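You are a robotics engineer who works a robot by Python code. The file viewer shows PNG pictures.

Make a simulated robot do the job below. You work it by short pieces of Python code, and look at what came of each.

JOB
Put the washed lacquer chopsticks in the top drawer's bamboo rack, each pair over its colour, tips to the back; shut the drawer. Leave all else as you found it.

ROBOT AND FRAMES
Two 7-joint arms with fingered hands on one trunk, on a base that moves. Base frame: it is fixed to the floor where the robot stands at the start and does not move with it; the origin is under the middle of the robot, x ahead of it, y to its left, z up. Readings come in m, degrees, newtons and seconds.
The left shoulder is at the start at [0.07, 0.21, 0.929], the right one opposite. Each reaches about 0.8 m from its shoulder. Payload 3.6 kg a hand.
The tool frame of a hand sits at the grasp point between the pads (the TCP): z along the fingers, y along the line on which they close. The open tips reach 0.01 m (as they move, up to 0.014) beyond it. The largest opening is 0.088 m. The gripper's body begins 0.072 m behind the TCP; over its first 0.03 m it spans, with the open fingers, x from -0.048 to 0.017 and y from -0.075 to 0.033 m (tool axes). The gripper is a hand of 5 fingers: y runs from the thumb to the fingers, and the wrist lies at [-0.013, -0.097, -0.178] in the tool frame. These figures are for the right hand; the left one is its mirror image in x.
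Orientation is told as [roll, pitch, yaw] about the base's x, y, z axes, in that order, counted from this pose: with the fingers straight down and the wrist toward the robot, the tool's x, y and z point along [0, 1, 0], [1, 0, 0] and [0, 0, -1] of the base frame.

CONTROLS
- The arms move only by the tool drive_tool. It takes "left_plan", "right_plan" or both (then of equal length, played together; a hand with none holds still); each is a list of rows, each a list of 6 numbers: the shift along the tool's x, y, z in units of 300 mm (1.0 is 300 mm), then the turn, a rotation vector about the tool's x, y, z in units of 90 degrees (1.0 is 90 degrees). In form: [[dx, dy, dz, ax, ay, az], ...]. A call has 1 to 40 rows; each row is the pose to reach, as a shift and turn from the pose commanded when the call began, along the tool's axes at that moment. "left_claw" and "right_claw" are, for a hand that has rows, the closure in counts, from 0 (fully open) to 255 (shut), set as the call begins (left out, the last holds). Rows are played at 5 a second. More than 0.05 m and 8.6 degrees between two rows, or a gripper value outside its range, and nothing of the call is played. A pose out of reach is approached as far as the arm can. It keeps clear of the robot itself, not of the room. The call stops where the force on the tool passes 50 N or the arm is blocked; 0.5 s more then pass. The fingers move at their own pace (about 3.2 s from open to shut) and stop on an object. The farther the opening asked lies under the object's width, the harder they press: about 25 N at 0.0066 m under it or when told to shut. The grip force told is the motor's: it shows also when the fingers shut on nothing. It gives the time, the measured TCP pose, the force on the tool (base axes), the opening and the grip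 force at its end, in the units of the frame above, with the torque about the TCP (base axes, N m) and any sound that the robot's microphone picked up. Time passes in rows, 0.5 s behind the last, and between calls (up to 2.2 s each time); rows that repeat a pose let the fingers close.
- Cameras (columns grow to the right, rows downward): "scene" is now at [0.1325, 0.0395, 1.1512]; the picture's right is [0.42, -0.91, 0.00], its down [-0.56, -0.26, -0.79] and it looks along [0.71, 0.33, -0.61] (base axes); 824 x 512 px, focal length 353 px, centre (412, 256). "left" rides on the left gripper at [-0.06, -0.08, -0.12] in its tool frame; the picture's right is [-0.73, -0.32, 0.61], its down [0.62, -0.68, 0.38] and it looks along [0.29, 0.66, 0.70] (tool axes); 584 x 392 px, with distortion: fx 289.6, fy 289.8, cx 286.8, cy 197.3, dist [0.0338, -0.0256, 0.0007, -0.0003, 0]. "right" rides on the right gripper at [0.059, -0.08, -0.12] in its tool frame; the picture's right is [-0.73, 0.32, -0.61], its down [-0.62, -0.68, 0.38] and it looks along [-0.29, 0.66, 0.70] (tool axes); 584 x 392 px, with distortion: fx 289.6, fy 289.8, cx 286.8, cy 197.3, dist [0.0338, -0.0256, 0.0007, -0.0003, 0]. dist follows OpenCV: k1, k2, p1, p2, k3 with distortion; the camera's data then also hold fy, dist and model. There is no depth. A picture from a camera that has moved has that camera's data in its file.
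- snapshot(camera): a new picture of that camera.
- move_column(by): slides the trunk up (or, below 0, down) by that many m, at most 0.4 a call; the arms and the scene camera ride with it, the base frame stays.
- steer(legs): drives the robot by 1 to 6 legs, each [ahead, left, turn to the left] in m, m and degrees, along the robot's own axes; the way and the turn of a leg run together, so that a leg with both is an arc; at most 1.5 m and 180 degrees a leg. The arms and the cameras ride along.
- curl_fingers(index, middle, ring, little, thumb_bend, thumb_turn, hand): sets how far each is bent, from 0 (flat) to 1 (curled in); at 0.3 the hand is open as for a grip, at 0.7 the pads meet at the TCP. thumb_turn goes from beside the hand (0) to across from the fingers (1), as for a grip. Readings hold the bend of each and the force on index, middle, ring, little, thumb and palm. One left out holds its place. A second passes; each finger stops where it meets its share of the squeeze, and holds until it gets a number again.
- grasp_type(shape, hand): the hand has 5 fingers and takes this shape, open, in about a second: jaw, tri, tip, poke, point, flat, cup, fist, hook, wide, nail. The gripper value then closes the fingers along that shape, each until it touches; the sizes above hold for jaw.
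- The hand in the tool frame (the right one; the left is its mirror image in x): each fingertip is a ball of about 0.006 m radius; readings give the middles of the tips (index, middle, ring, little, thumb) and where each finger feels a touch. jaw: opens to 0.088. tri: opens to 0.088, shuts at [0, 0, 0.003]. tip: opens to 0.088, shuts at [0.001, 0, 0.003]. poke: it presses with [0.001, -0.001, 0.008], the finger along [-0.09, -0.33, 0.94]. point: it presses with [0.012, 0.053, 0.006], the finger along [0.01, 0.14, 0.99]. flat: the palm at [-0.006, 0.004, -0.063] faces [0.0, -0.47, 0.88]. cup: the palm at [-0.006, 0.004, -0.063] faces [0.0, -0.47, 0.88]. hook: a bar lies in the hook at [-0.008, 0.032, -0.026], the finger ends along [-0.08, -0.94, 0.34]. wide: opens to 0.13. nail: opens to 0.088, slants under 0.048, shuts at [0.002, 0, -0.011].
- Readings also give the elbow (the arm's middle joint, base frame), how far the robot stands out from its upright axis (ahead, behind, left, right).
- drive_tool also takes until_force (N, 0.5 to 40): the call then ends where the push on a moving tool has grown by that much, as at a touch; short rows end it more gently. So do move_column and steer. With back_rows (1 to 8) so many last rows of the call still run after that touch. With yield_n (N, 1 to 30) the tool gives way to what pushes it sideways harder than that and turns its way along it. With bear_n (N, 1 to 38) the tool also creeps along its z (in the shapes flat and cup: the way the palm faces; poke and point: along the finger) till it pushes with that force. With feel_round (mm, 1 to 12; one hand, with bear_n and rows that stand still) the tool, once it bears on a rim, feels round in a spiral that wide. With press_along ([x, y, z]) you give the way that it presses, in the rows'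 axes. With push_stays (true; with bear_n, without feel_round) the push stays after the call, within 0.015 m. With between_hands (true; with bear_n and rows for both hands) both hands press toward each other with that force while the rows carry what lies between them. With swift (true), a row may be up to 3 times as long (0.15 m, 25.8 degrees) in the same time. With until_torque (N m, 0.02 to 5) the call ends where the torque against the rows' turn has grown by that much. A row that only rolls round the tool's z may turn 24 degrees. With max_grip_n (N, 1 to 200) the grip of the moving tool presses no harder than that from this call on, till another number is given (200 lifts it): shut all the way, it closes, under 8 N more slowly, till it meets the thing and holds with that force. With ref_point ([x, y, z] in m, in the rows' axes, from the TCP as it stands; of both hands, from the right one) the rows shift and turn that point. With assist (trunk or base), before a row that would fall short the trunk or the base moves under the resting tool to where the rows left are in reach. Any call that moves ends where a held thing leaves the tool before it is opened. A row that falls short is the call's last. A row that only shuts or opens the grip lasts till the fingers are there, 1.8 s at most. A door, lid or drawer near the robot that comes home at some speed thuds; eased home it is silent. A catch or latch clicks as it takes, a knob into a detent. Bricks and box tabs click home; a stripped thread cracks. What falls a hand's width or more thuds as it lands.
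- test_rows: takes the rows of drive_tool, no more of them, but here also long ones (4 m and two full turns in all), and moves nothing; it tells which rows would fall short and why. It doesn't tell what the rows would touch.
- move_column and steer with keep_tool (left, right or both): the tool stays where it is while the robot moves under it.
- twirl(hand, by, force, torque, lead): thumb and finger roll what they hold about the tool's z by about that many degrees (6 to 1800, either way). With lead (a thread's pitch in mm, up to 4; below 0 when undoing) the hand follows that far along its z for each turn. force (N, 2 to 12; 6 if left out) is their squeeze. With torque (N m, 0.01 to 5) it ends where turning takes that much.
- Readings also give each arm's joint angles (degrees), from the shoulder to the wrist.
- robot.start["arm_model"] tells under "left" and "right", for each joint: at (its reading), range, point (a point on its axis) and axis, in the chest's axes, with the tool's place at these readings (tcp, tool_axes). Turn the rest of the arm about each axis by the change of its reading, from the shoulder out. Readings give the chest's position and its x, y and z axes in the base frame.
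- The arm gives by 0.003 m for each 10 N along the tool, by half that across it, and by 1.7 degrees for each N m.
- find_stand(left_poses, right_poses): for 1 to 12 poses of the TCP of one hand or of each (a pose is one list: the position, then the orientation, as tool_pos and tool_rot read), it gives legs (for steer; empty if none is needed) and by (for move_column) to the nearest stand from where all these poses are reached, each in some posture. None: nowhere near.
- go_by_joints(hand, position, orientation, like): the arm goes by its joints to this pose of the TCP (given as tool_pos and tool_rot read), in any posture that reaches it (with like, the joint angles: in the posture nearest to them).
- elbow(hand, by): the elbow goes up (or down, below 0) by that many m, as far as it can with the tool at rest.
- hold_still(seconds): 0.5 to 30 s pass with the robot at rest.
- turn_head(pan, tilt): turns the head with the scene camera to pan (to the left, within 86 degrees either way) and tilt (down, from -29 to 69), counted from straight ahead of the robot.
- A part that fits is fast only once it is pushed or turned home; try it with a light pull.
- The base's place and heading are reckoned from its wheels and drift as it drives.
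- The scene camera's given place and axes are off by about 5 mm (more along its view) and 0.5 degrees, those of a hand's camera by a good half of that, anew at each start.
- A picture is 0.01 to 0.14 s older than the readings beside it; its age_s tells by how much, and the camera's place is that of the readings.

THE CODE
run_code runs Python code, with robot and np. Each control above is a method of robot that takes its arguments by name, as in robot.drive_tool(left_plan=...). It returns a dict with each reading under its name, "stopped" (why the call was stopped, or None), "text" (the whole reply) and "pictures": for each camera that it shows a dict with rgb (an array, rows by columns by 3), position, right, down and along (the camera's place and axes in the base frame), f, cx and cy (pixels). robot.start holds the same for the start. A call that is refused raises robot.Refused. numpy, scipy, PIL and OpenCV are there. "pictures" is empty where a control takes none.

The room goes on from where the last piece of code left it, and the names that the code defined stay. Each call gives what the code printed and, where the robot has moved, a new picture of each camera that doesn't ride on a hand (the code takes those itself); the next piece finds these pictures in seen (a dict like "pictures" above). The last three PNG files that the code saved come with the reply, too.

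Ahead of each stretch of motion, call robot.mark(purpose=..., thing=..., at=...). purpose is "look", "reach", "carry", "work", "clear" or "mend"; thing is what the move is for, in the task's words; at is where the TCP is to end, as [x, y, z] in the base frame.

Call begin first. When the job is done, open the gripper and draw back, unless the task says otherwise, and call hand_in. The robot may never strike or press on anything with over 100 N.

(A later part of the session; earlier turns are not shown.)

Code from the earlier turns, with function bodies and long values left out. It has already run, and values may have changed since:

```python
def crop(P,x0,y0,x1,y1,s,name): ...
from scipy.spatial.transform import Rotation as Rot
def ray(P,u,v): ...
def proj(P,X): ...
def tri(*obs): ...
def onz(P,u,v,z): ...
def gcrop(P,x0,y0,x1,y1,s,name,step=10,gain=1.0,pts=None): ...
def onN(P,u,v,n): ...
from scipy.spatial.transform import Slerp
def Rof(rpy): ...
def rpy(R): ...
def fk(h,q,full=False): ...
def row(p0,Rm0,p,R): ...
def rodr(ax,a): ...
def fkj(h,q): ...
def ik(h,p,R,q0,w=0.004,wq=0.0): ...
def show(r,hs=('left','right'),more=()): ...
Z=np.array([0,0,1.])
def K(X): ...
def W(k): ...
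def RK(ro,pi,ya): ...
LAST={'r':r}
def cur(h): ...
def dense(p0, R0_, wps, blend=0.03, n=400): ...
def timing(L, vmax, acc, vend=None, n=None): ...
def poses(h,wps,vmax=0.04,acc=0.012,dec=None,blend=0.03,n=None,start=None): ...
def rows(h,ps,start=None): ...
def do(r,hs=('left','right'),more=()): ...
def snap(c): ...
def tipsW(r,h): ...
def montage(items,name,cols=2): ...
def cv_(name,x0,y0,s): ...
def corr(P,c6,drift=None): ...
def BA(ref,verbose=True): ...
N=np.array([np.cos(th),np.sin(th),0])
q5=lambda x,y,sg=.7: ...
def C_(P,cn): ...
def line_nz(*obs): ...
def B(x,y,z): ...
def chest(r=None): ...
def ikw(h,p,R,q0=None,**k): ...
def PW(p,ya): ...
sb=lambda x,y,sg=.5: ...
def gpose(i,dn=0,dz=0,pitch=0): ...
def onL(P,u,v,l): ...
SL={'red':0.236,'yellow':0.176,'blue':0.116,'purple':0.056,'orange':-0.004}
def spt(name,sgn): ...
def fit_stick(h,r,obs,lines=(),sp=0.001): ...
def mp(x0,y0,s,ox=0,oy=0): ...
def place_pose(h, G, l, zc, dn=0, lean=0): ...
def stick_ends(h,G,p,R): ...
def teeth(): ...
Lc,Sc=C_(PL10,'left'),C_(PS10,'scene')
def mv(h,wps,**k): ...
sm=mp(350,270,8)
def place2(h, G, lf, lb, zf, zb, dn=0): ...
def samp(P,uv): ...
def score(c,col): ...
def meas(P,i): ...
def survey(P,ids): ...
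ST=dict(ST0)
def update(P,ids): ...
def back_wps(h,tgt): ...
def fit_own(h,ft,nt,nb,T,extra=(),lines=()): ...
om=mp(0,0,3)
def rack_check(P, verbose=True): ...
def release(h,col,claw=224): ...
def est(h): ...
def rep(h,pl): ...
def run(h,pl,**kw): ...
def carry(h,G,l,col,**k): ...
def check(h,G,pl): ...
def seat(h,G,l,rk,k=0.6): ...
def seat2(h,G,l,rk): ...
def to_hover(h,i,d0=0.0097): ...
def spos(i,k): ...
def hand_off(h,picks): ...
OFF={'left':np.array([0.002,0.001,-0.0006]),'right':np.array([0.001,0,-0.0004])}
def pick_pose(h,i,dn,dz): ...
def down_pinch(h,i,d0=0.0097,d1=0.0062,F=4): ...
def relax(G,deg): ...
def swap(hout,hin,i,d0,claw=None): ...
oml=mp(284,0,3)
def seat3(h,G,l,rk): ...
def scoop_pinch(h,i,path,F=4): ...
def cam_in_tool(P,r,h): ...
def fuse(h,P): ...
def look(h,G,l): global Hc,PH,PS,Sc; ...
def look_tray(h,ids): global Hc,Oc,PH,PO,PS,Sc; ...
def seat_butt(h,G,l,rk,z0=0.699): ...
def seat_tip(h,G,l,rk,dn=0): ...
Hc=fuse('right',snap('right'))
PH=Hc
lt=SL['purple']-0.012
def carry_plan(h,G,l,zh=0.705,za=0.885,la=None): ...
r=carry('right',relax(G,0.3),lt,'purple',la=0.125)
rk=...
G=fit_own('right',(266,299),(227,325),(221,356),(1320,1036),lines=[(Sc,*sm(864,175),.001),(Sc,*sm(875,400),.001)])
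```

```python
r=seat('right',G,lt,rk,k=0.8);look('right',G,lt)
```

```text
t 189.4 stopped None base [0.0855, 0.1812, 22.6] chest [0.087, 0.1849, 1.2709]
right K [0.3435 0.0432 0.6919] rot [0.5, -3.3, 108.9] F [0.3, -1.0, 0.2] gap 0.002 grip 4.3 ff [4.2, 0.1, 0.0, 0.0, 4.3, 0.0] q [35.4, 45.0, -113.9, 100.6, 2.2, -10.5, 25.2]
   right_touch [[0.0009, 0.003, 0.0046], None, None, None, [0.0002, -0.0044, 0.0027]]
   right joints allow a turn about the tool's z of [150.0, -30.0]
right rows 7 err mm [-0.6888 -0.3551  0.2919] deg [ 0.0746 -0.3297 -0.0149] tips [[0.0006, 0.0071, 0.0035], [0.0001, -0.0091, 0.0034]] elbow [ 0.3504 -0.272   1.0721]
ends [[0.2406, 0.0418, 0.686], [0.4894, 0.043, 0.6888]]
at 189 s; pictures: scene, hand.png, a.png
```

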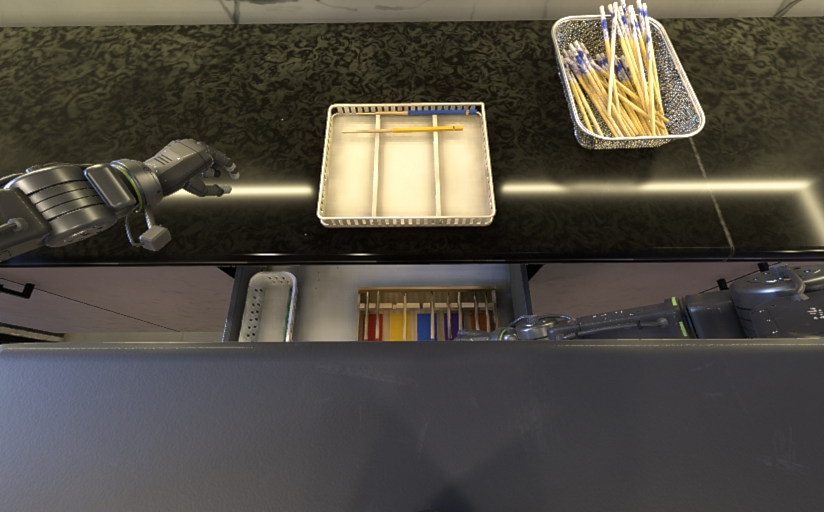

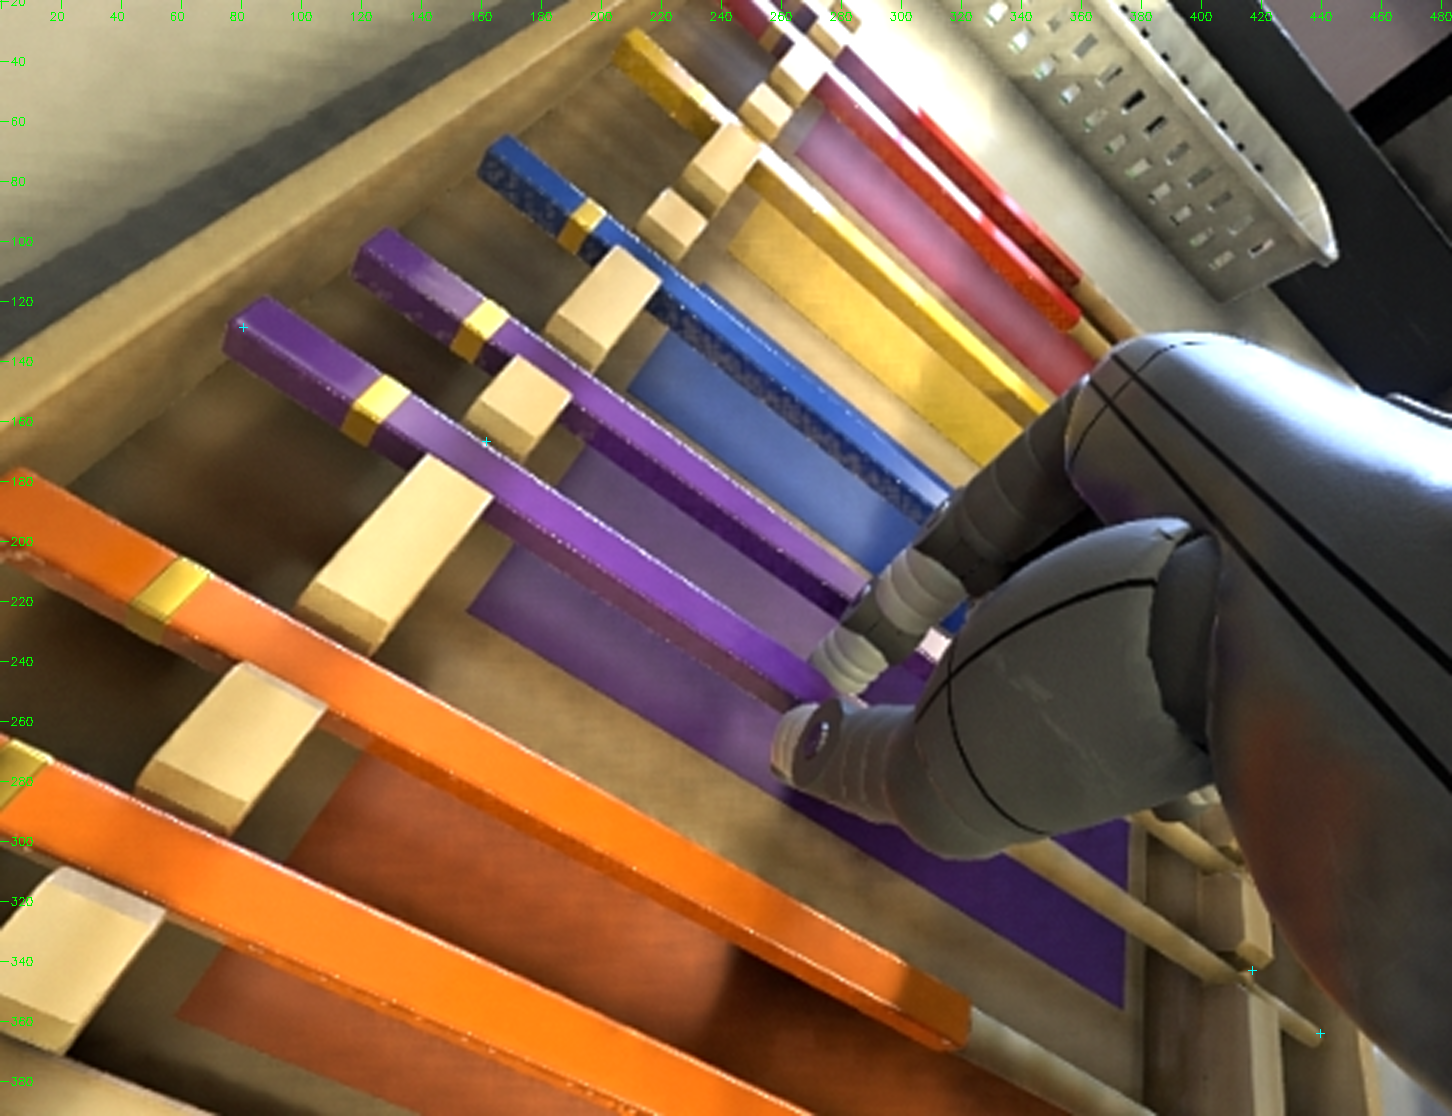

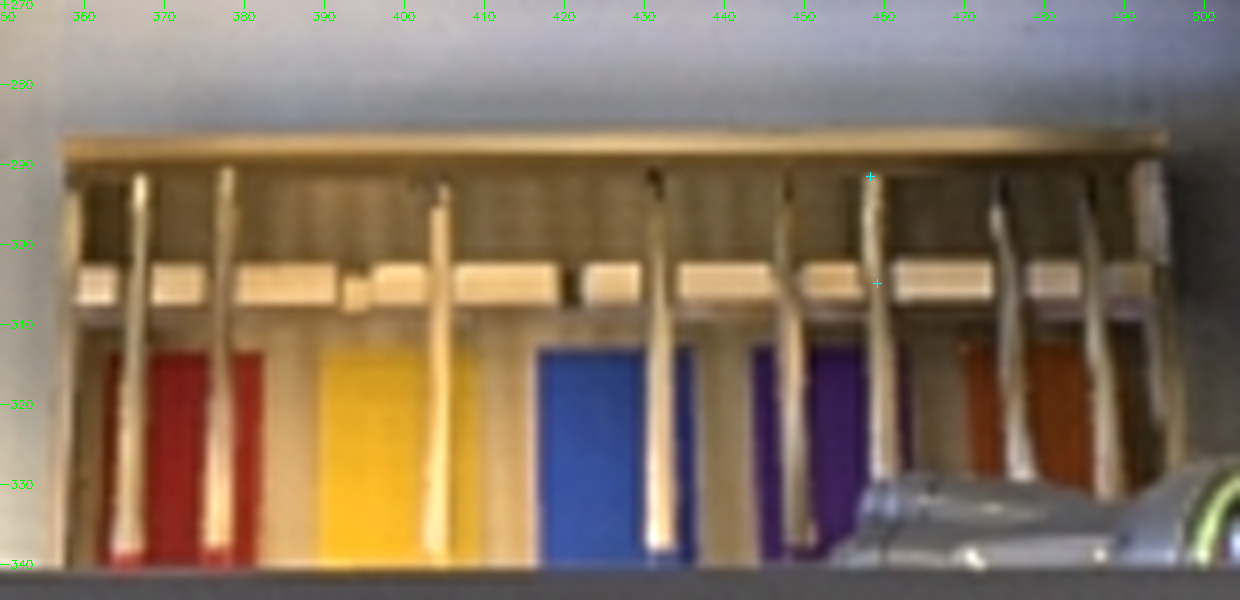

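```python
r,ok=release('right','purple',226);print(ok)
PS=snap('scene');Sc=C_(PS,'scene');update(Sc,[7,9]);print(ST[7],ST[9],gpose(7),gpose(9),OFF)
gcrop(PS,315,95,500,150,8,'a.png',gain=1.0)
```

```text
t 190.9 stopped None base [0.0855, 0.1812, 22.6] chest [0.0868, 0.1848, 1.2709]
right K [0.3434 0.0432 0.6917] rot [0.6, -3.3, 108.9] F [-0.2, 0.6, -0.2] gap 0.01 grip 0.1 ff [0.0, 0.1, 0.0, 0.0, 0.0, 0.1] q [35.5, 44.9, -114.0, 100.6, 2.3, -10.5, 25.2]
   left_mean force [-0.15, 0.05, -0.01]
   right_mean force [0.03, -0.09, 0.01]
   right joints allow a turn about the tool's z of [150.0, -30.0]
tips [[0.0012, 0.0112, 0.0036], [0.0006, -0.0113, 0.0025]]
True
7 yellow [0.7754 0.1438 0.8807] yaw 2.2 moved 0.4 -4.2
9 blue [0.8226 0.1122 0.8807] yaw -0.3 moved 0.0 0.4
(array([0.7794, 0.0408, 0.8807]), array([0.7697, 0.2891, 0.8807])) (array([0.8221, 0.0092, 0.8807]), array([0.8233, 0.2593, 0.8807])) (array([0.7754, 0.1438, 0.8807]), np.float64(2.228122122653052)) (array([0.8226, 0.1122, 0.8807]), np.float64(-0.2715466698899723)) {'left': array([0.0018, 0.0002, 0.0004]), 'right': array([ 0.0011, -0.    , -0.    ])}
at 191 s; pictures: scene, rel.png, a.png
```

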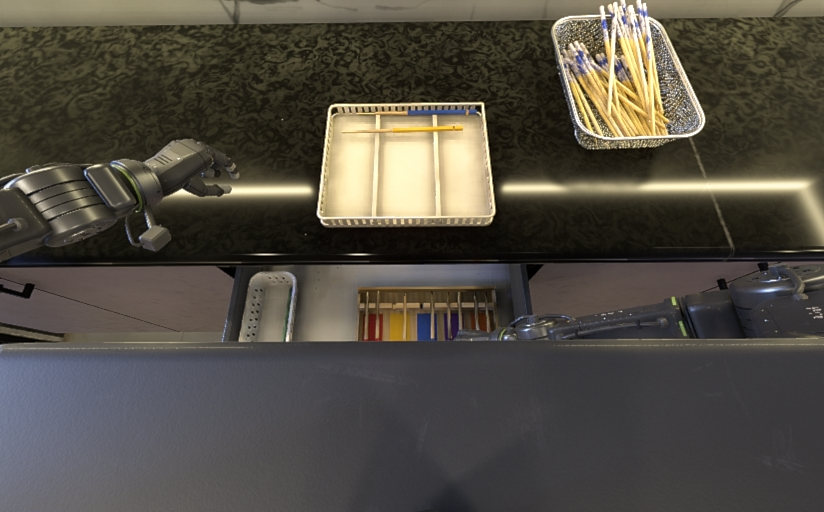

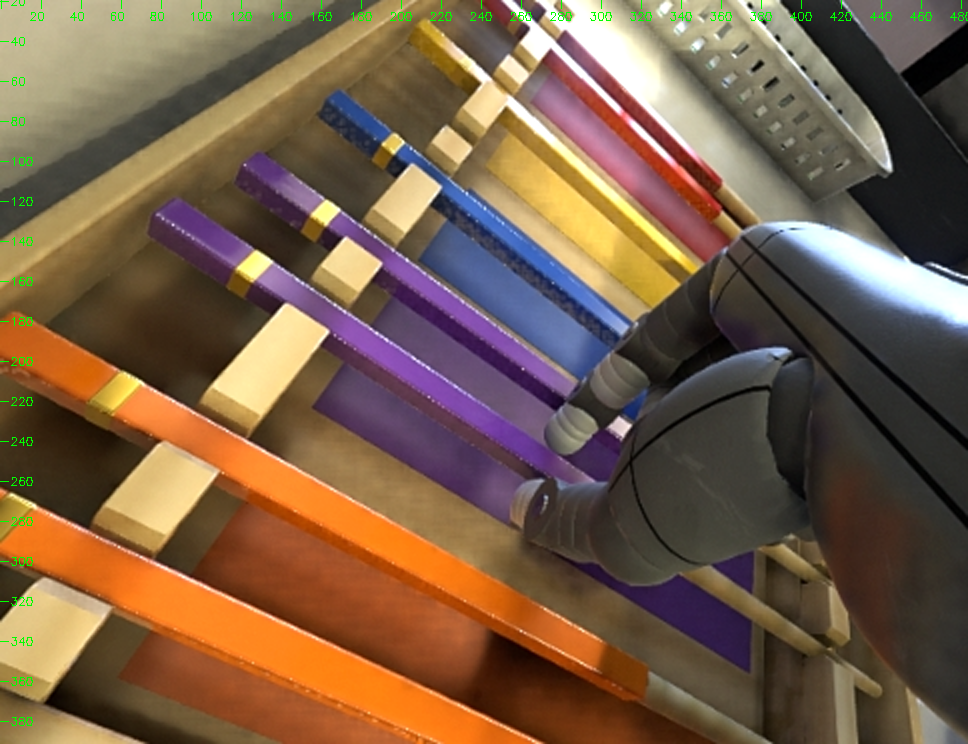

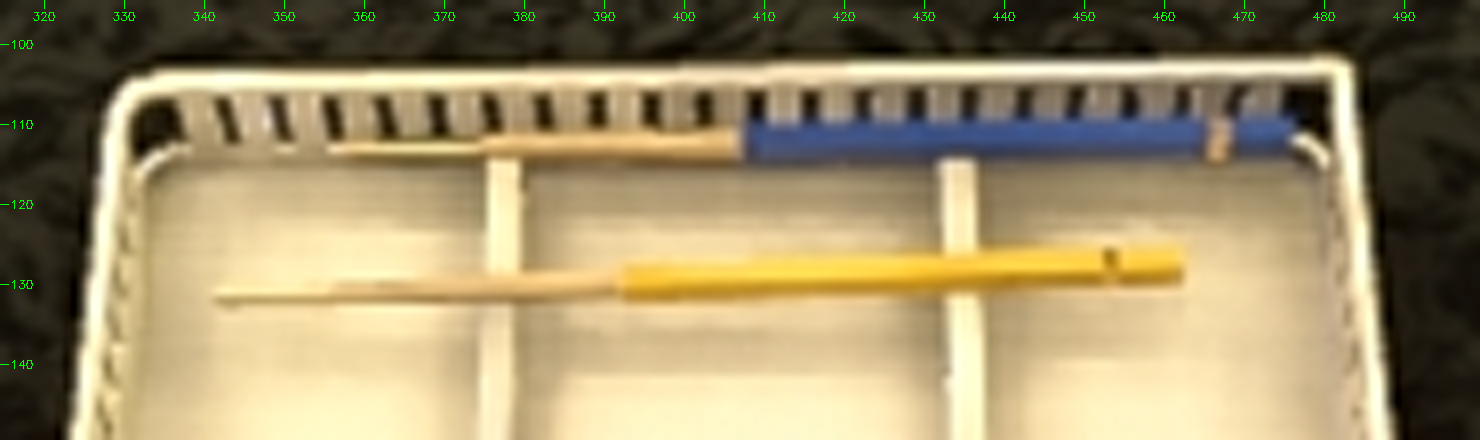

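```python
print(LAST['r']['left_fingertips'])
r=swap('right','left',7,0.0112)
if r: look_tray('left',[7,9])
```

```text
[[-0.0011, 0.0124, 0.0027], [0.0073, -0.0029, -0.0409], [0.0214, -0.0062, -0.047], [0.0308, -0.0069, -0.0515], [-0.0004, -0.0133, 0.002]]
t 196.2 stopped None base [0.0855, 0.1812, 22.6] chest [0.0881, 0.1829, 1.2712]
left K [0.774  0.1435 0.9081] rot [-0.2, -4.1, 27.2] F [0.4, -0.6, 0.5] gap 0.0123 grip 0.1 ff [0.0, 0.1, 0.0, 0.1, 0.1, 0.0] q [60.4, 11.2, -79.6, 70.3, 22.2, -67.3, 72.6]
right K [ 0.5821 -0.1228  0.9896] rot [0.2, -19.9, 53.8] F [-0.5, -0.6, 0.2] gap 0.01 grip 0.1 ff [0.0, 0.0, 0.0, 0.1, 0.0, 0.0] q [68.5, 88.3, -100.3, 129.1, 17.6, -15.7, 57.4]
   left joints allow a turn about the tool's z of [90.0, -60.0]
   right joints allow a turn about the tool's z of [70.0, 0.0]
right rows 20 err mm [ 2.0965 -0.829  -0.4   ] deg [0.1093 0.1827 0.2682] tips [[0.0012, 0.0112, 0.0036], [0.0006, -0.0113, 0.0025]] elbow [ 0.2543 -0.3812  1.2495]
left rows 20 err mm [-1.8603  0.5197  1.2094] deg [-0.1907 -0.1159 -0.1422] tips [[-0.0011, 0.0124, 0.0027], [-0.0004, -0.0133, 0.002]] elbow [0.4884 0.3811 1.1237]
at 196 s; pictures: scene, hand.png, other.png
```

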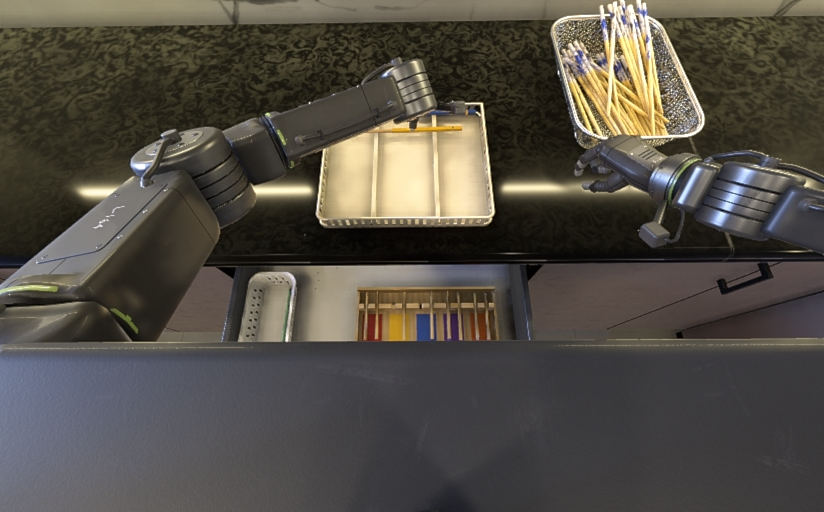

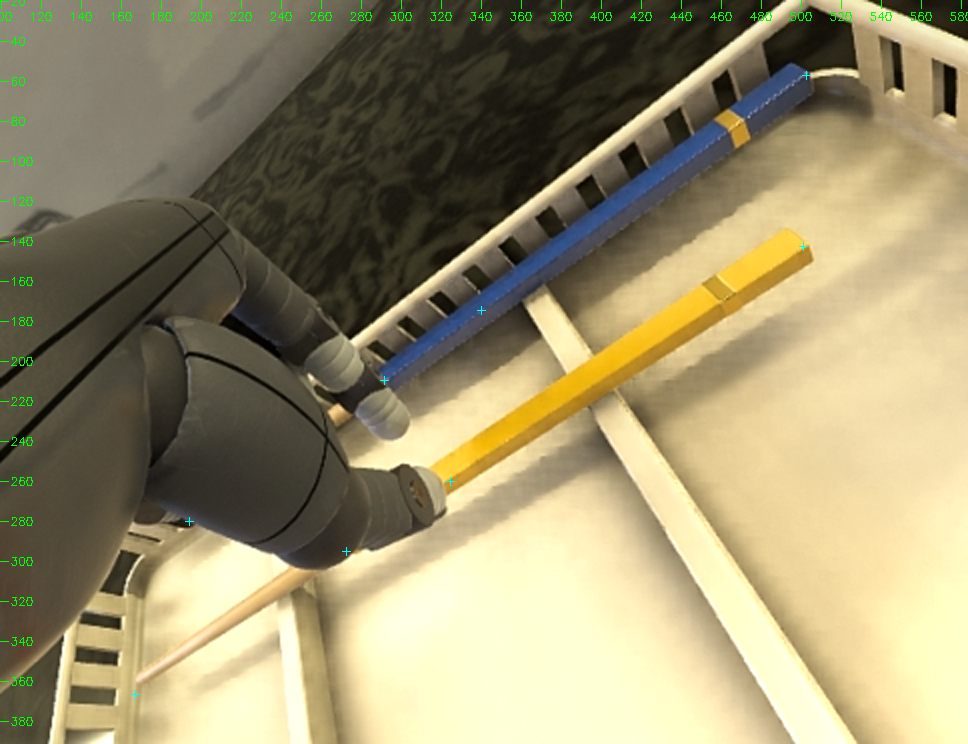

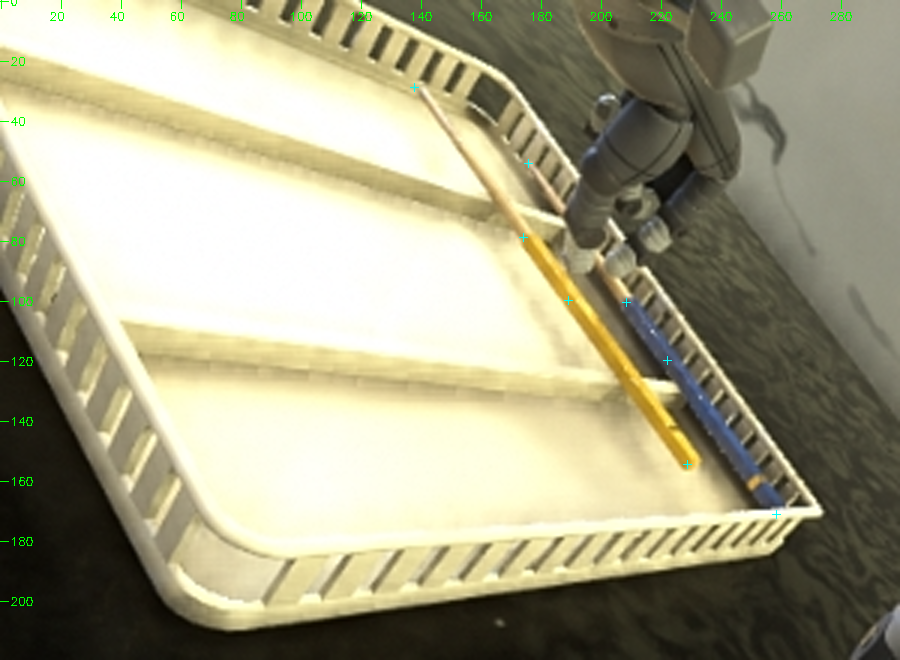

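```python
d=hand_off('left',[(7,'E',800,245),(7,'T',138,684),(9,'E',803,77)])
print(OFF)
PH7,Hc7,PO7,Oc7=PH,Hc,PO,Oc
gcrop(PH,260,0,584,240,4,'a.png',step=20)
gcrop(PO,150,30,290,190,7,'b.png',step=20)
```

```text
tray seen off by [ 2.1412 -0.2935 -1.4454] [-0.7 -0.6  1.1  1.7 -0.1 -0.5  0.7 -0.1 -0.5]
{'left': array([0.0018, 0.0002, 0.0004]), 'right': array([ 0.0011, -0.    , -0.    ])}
at 196 s; pictures: a.png, b.png
```

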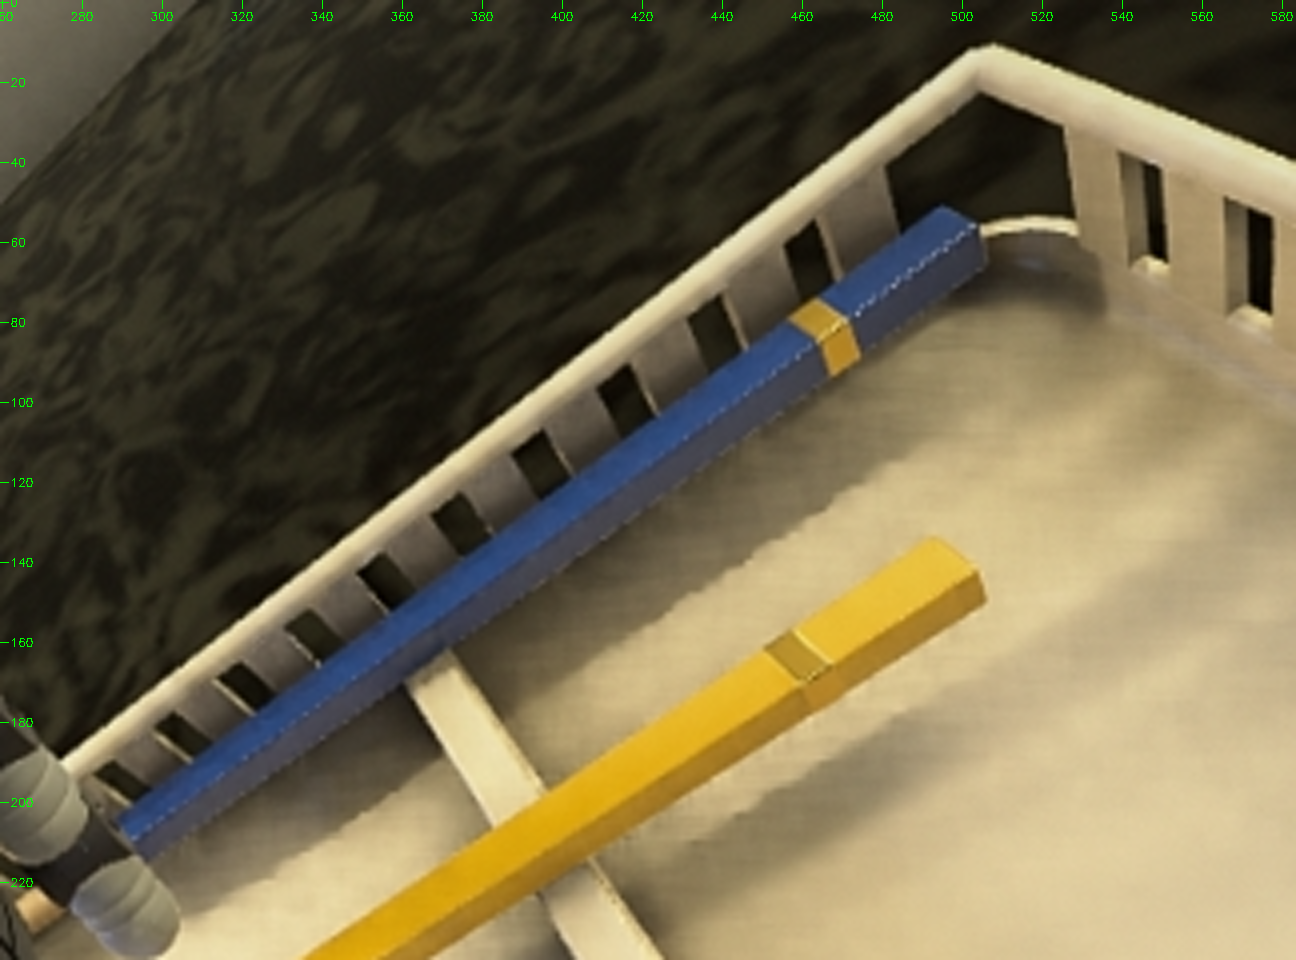

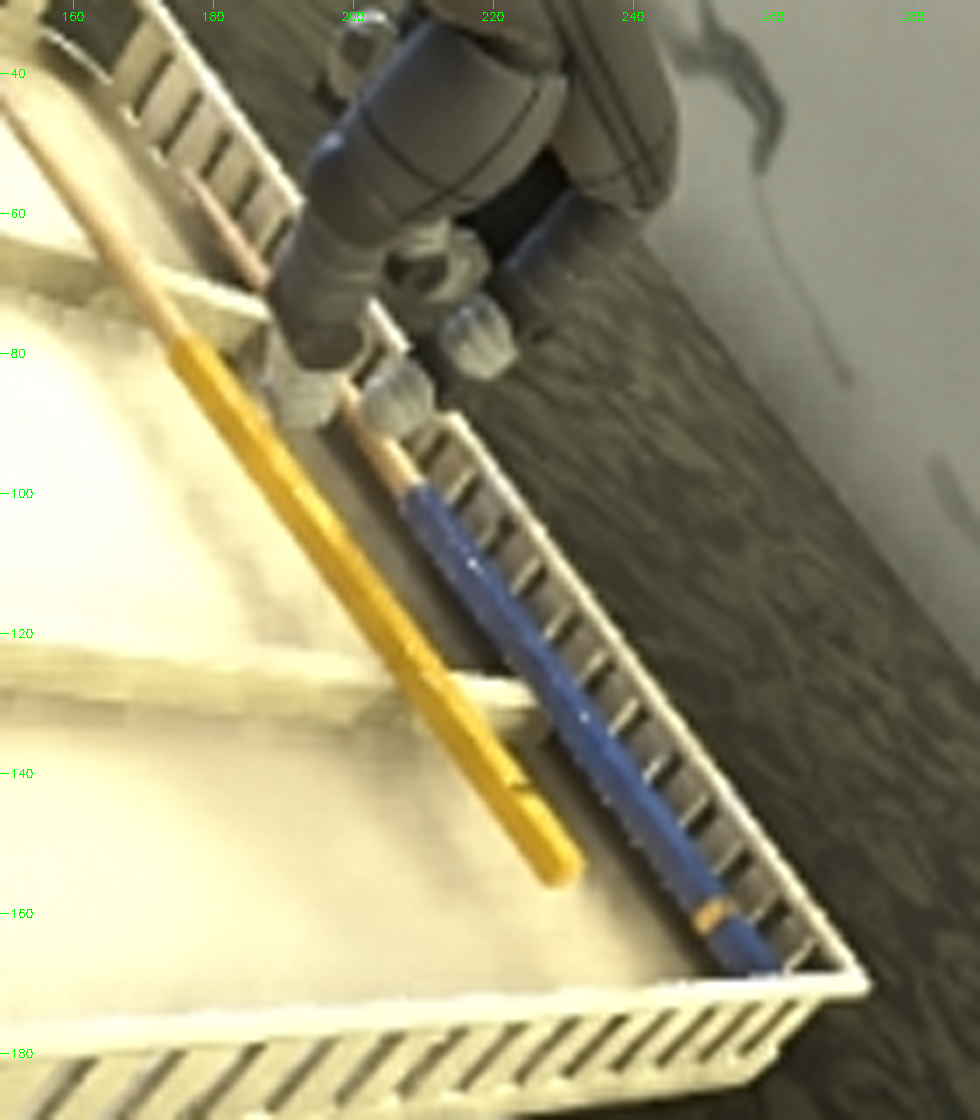

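```python
OFF['left']=np.array([0.002,0,-0.0002])
r,ok=scoop_pinch('left',7,[(0.0122,0.011),(0.0122,0.0)],F=4);print(ok)
look_tray('left',[7,9]);gcrop(PH,100,20,584,392,3,'hand.png',step=20)
```

```text
t 198.1 stopped None base [0.0855, 0.1812, 22.6] chest [0.0881, 0.1829, 1.2711]
left K [0.7773 0.1443 0.8816] rot [-0.1, -4.0, 27.2] F [0.5, 0.3, 0.6] gap 0.0123 grip 0.1 ff [0.0, 0.1, 0.0, 0.1, 0.0, 0.0] q [59.3, 9.7, -81.8, 65.5, 21.4, -63.2, 73.9]
   left joints allow a turn about the tool's z of [50.0, -50.0]
left rows 7 err mm [ 0.2612  1.518  -0.6932] deg [-0.0994 -0.0081 -0.1351] tips [[-0.0011, 0.0124, 0.0027], [-0.0004, -0.0133, 0.002]] elbow [0.4849 0.3702 1.1175]
tips [[0.7899, 0.1442, 0.8798], [0.7643, 0.1428, 0.8787]]
t 199.6 stopped None base [0.0855, 0.1812, 22.6] chest [0.0881, 0.1828, 1.2711]
left K [0.7774 0.1439 0.8818] rot [-0.2, -4.1, 27.2] F [0.1, -0.1, 0.3] gap 0.0014 grip 3.4 ff [4.3, 0.1, 0.1, 0.0, 4.4, 0.0] q [59.4, 9.7, -81.7, 65.5, 21.4, -63.1, 73.9]
   left_mean force [-0.11, 0.09, 0.18]
   left_touch [[-0.0004, 0.0036, 0.0039], None, None, None, [-0.0008, -0.0042, 0.0033]]
   right_mean force [0.09, 0.33, 0.26]
   left joints allow a turn about the tool's z of [50.0, -50.0]
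left_fingertips [[-0.0015, 0.0066, 0.004], [0.0063, -0.0031, -0.0461], [0.0214, -0.0047, -0.0519], [0.0305, -0.006, -0.0556], [0.0002, -0.0079, 0.003]]
True
at 200 s; pictures: scene, other.png, hand.png
```

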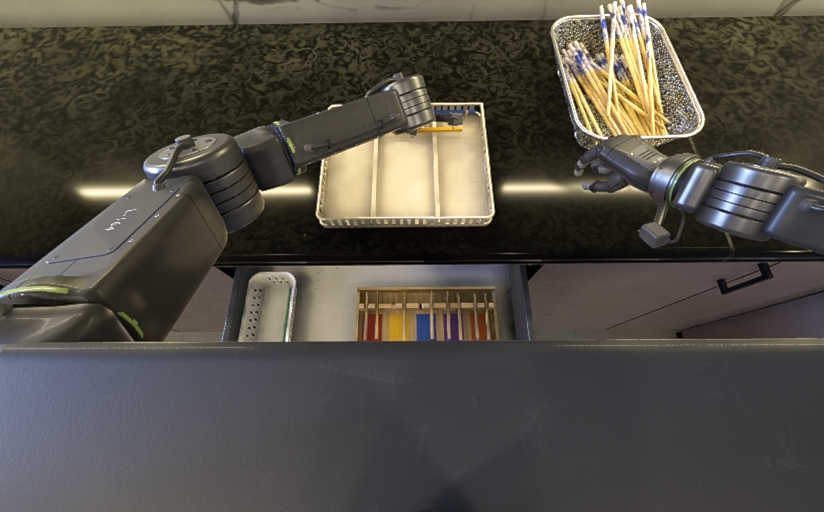

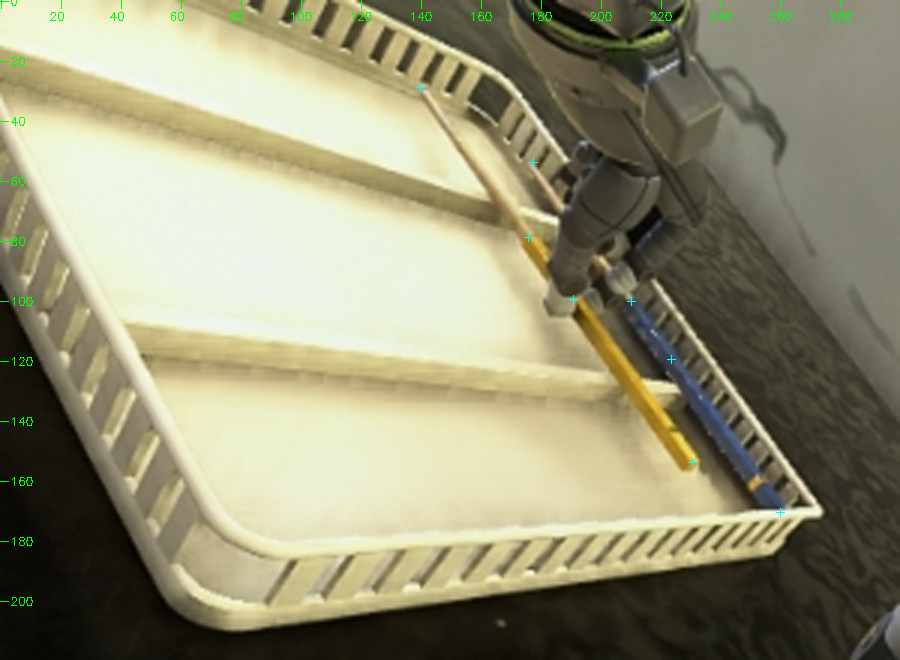

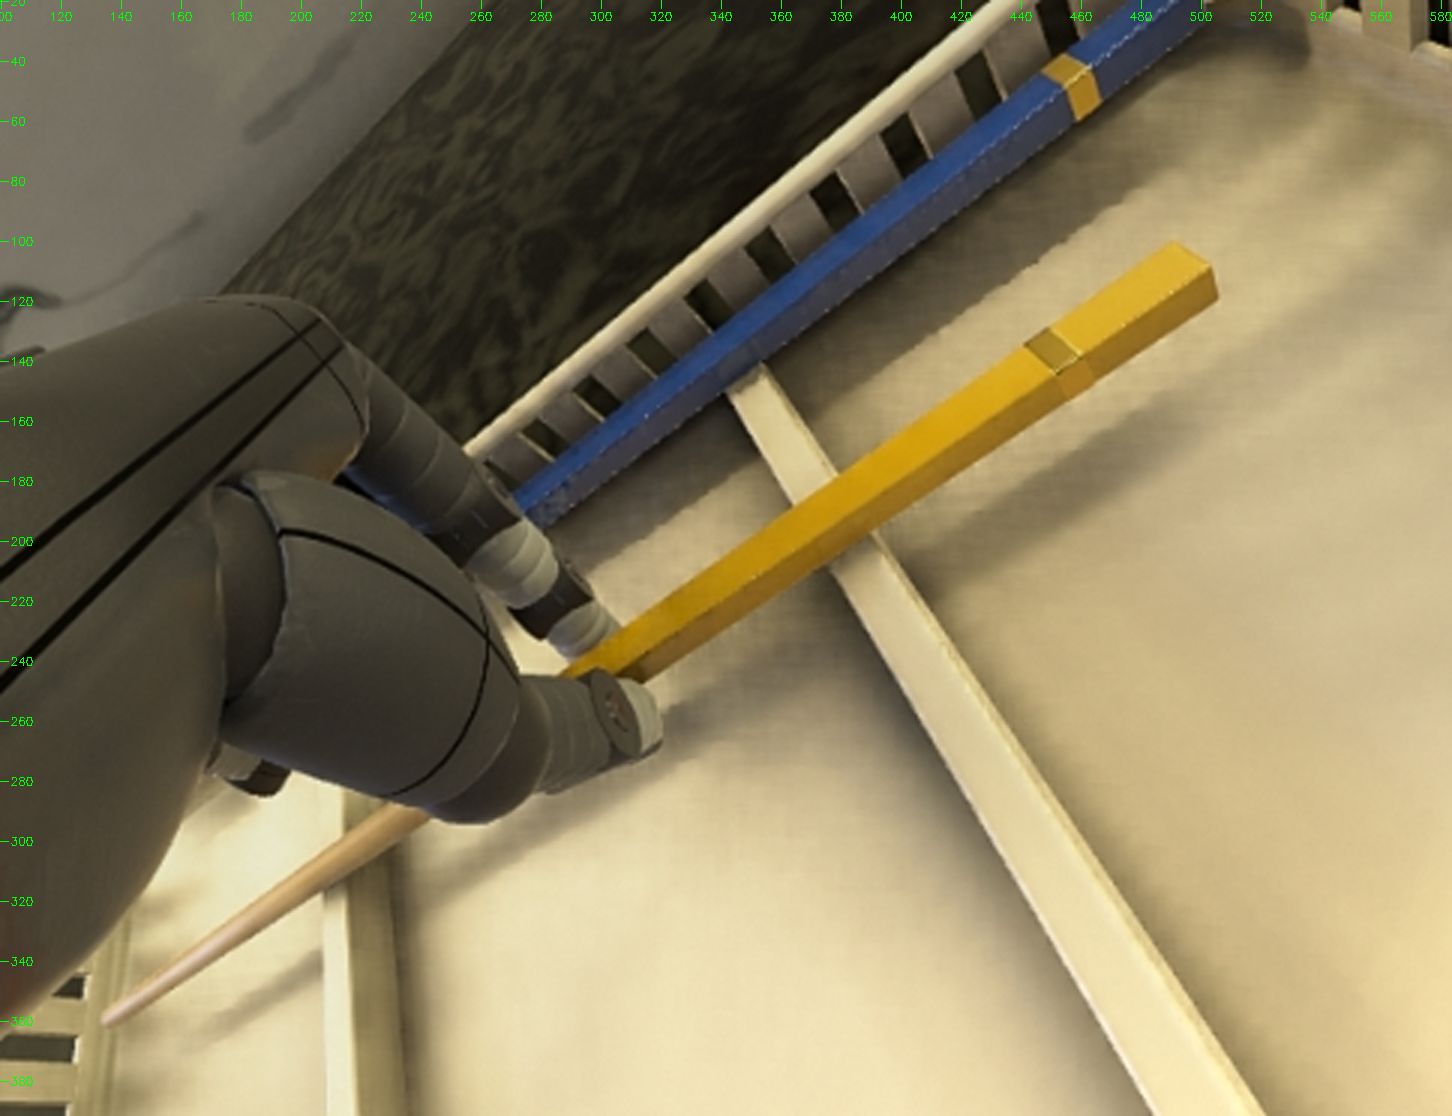

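```python
PH8,Hc8,PO8,Oc8=PH,Hc,PO,Oc
G=fit_own('left',(1173,239),(1212,264),(1219,298),(103,1023),extra=[(Oc,'E',*om(690,464),1)])
lt=SL['yellow']+0.012
for la in (None,0.15):
    pl=carry_plan('left',G,lt,la=la);print(la,len(pl),check('left',G,pl))
```

```text
E [-103.4701   -5.6012    2.7955] T [144.9449   8.1663   1.4371] rot [3.4651 0.4088 3.1617] res [-0.7 -0.5  0.3  0.2  0.3  0.6  0.3  0.2  0.9  0.9 -0.7  1.3  0.3]
ends (array([0.781 , 0.0403, 0.8786]), array([0.775 , 0.289 , 0.8802]))
None 27 True
0.15 27 True
at 200 s; pictures: none, as the robot has not moved
```

```python
r=carry('left',G,lt,'yellow')
if r is None: r=carry('left',G,lt,'yellow',la=0.15)
if r: rk=rack_check(Hc)
```

```text
t 205.7 stopped None base [0.0855, 0.1812, 22.6] chest [0.0876, 0.1838, 1.2688]
left K [0.3458 0.189  0.7083] rot [-0.7, -3.3, -64.1] F [0.2, 0.6, -0.3] gap 0.0014 grip 4.2 ff [4.2, 0.1, 0.0, 0.0, 4.2, 0.1] q [35.8, 41.0, -112.0, 104.3, 10.0, -17.7, 19.3]
   left_touch [[-0.0011, 0.0036, 0.0037], None, None, None, [-0.0009, -0.0039, 0.0033]]
   left joints allow a turn about the tool's z of [30.0, -140.0]
left rows 27 err mm [0.7608 1.2596 1.0825] deg [0.1407 0.2031 0.1106] tips [[-0.0015, 0.0066, 0.004], [-0.0008, -0.0081, 0.003]] elbow [0.3547 0.5274 1.0605]
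ends [[0.241, 0.1883, 0.7066], [0.4898, 0.1889, 0.7058]]
rack seen off by n, l front, l back, bias (mm) [ 1.8154 -0.9282 -0.1167  1.5693] 20 17.0
at 206 s; pictures: scene, hand.png, a.png
```

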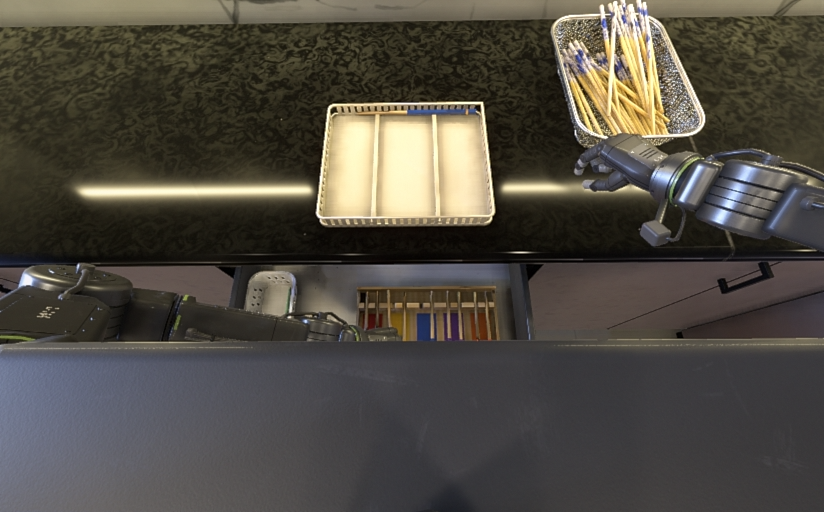

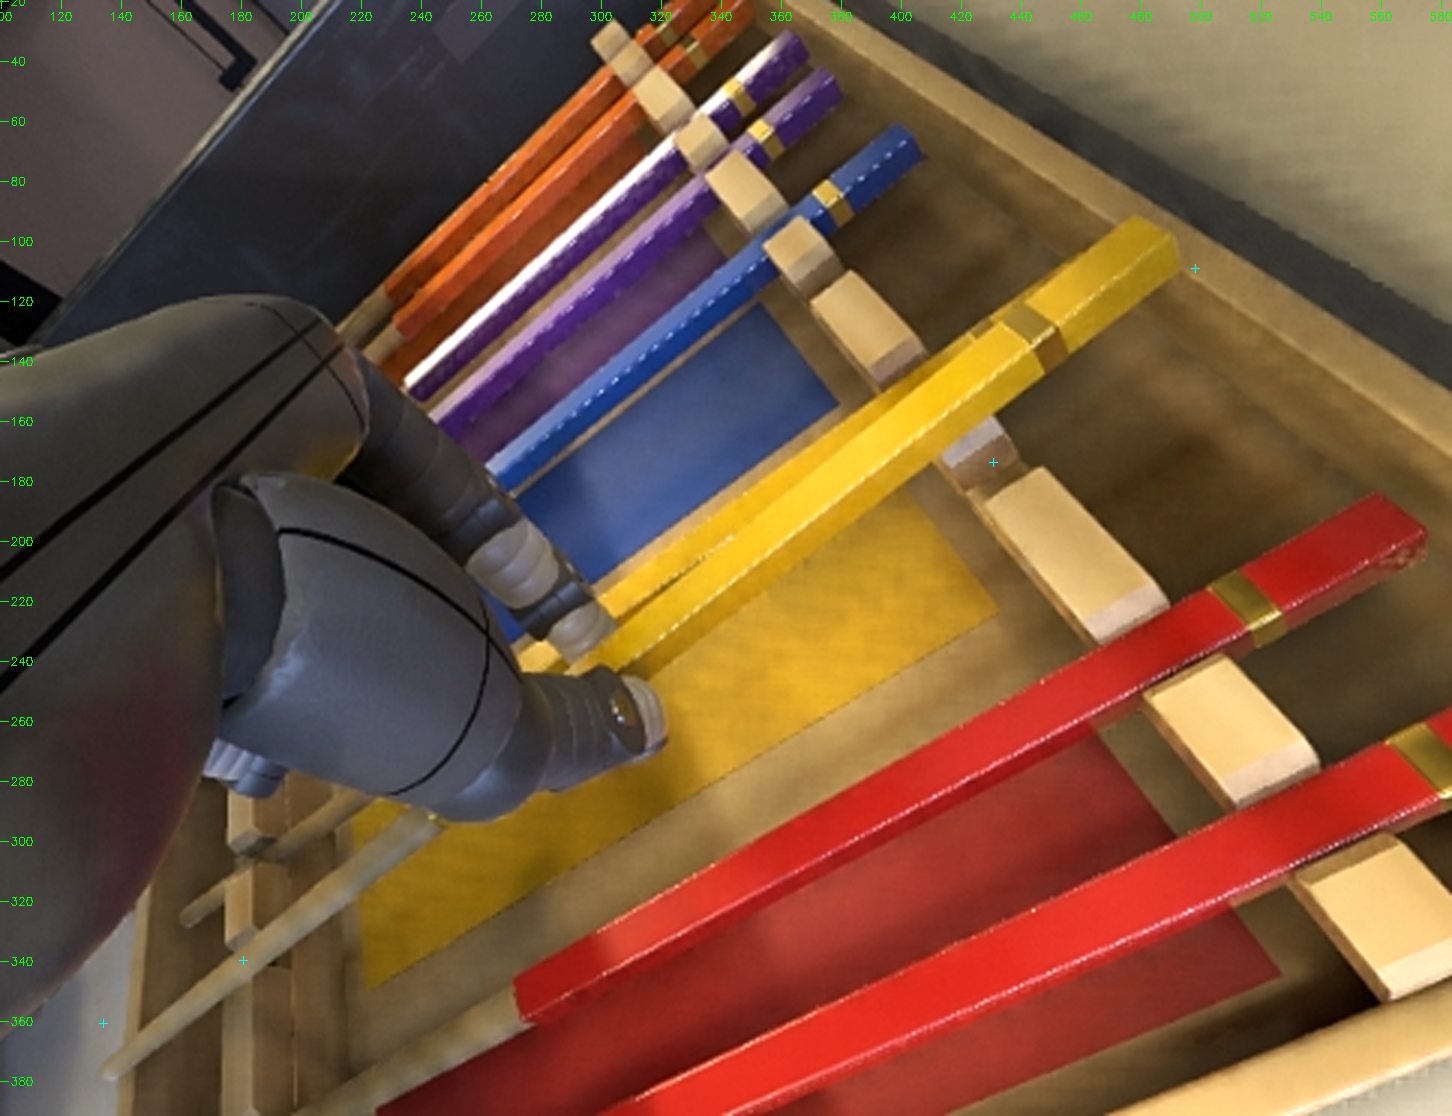

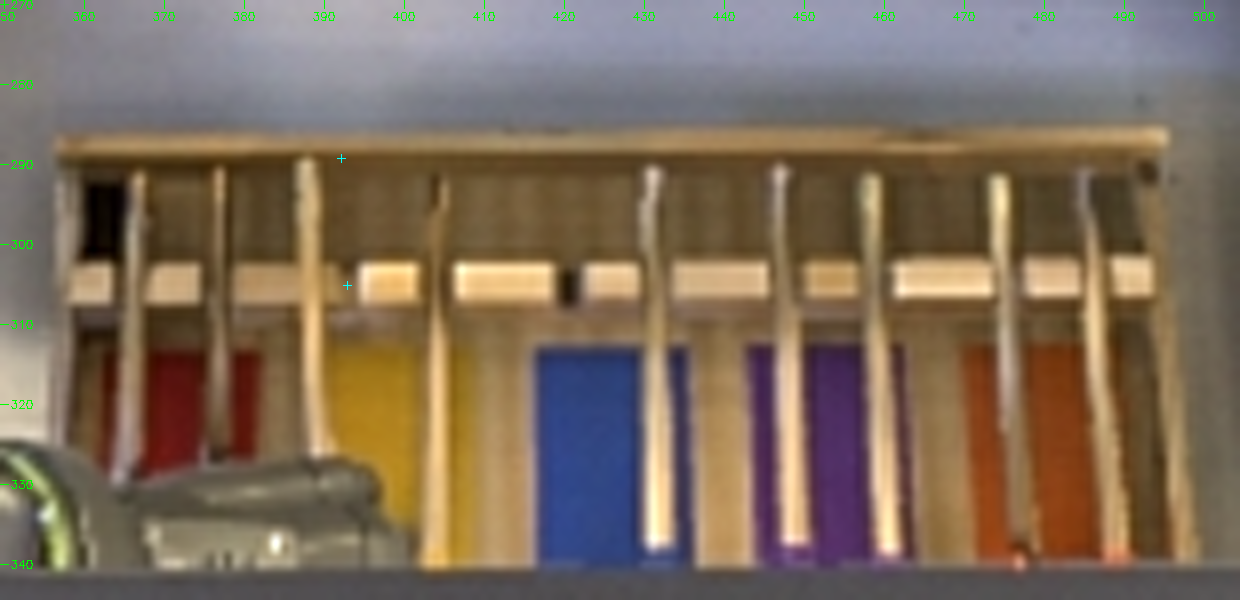

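```python
G0=G
G=fit_own('left',(1134,214),(1173,236),(1181,270),(103,1077),lines=[(Sc,*sm(307,162),.001),(Sc,*sm(318,440),.001)])
```

```text
E [-104.0745    1.925     3.4418] T [144.6759  -2.6491   1.5018] rot [ 2.1266  0.4272 -1.0616] res [-0.8  0.1  0.5  0.1  0.2  0.1  0.2 -0.5  1.3  0.1 -0.7  0.9  0.2]
ends (array([0.2408, 0.1807, 0.7064]), array([0.4889, 0.1997, 0.7051]))
at 206 s; pictures: none, as the robot has not moved
```

```python
r=seat_butt('left',G,lt,rk,z0=0.700);look('left',G,lt)
```

```text
t 208.0 stopped None base [0.0855, 0.1812, 22.6] chest [0.0876, 0.1837, 1.2688]
left K [0.3465 0.1867 0.6979] rot [2.7, -2.0, -68.3] F [0.1, 0.1, 0.9] gap 0.0021 grip 4.2 ff [4.8, 0.0, 0.0, 0.1, 4.7, 0.0] q [35.8, 38.8, -113.1, 101.9, 7.9, -18.3, 16.7]
   left_touch [[-0.0009, 0.0028, 0.0032], None, None, None, [-0.0004, -0.0037, 0.002]]
   left joints allow a turn about the tool's z of [30.0, -140.0]
left rows 7 err mm [-0.3066 -0.4599  2.3068] deg [0.0692 0.228  0.0656] tips [[-0.0015, 0.0066, 0.004], [-0.0012, -0.009, 0.0037]] elbow [0.3573 0.5188 1.0558]
ends [[0.2423, 0.186, 0.689], [0.4907, 0.1872, 0.7027]]
at 208 s; pictures: scene, hand.png, a.png
```

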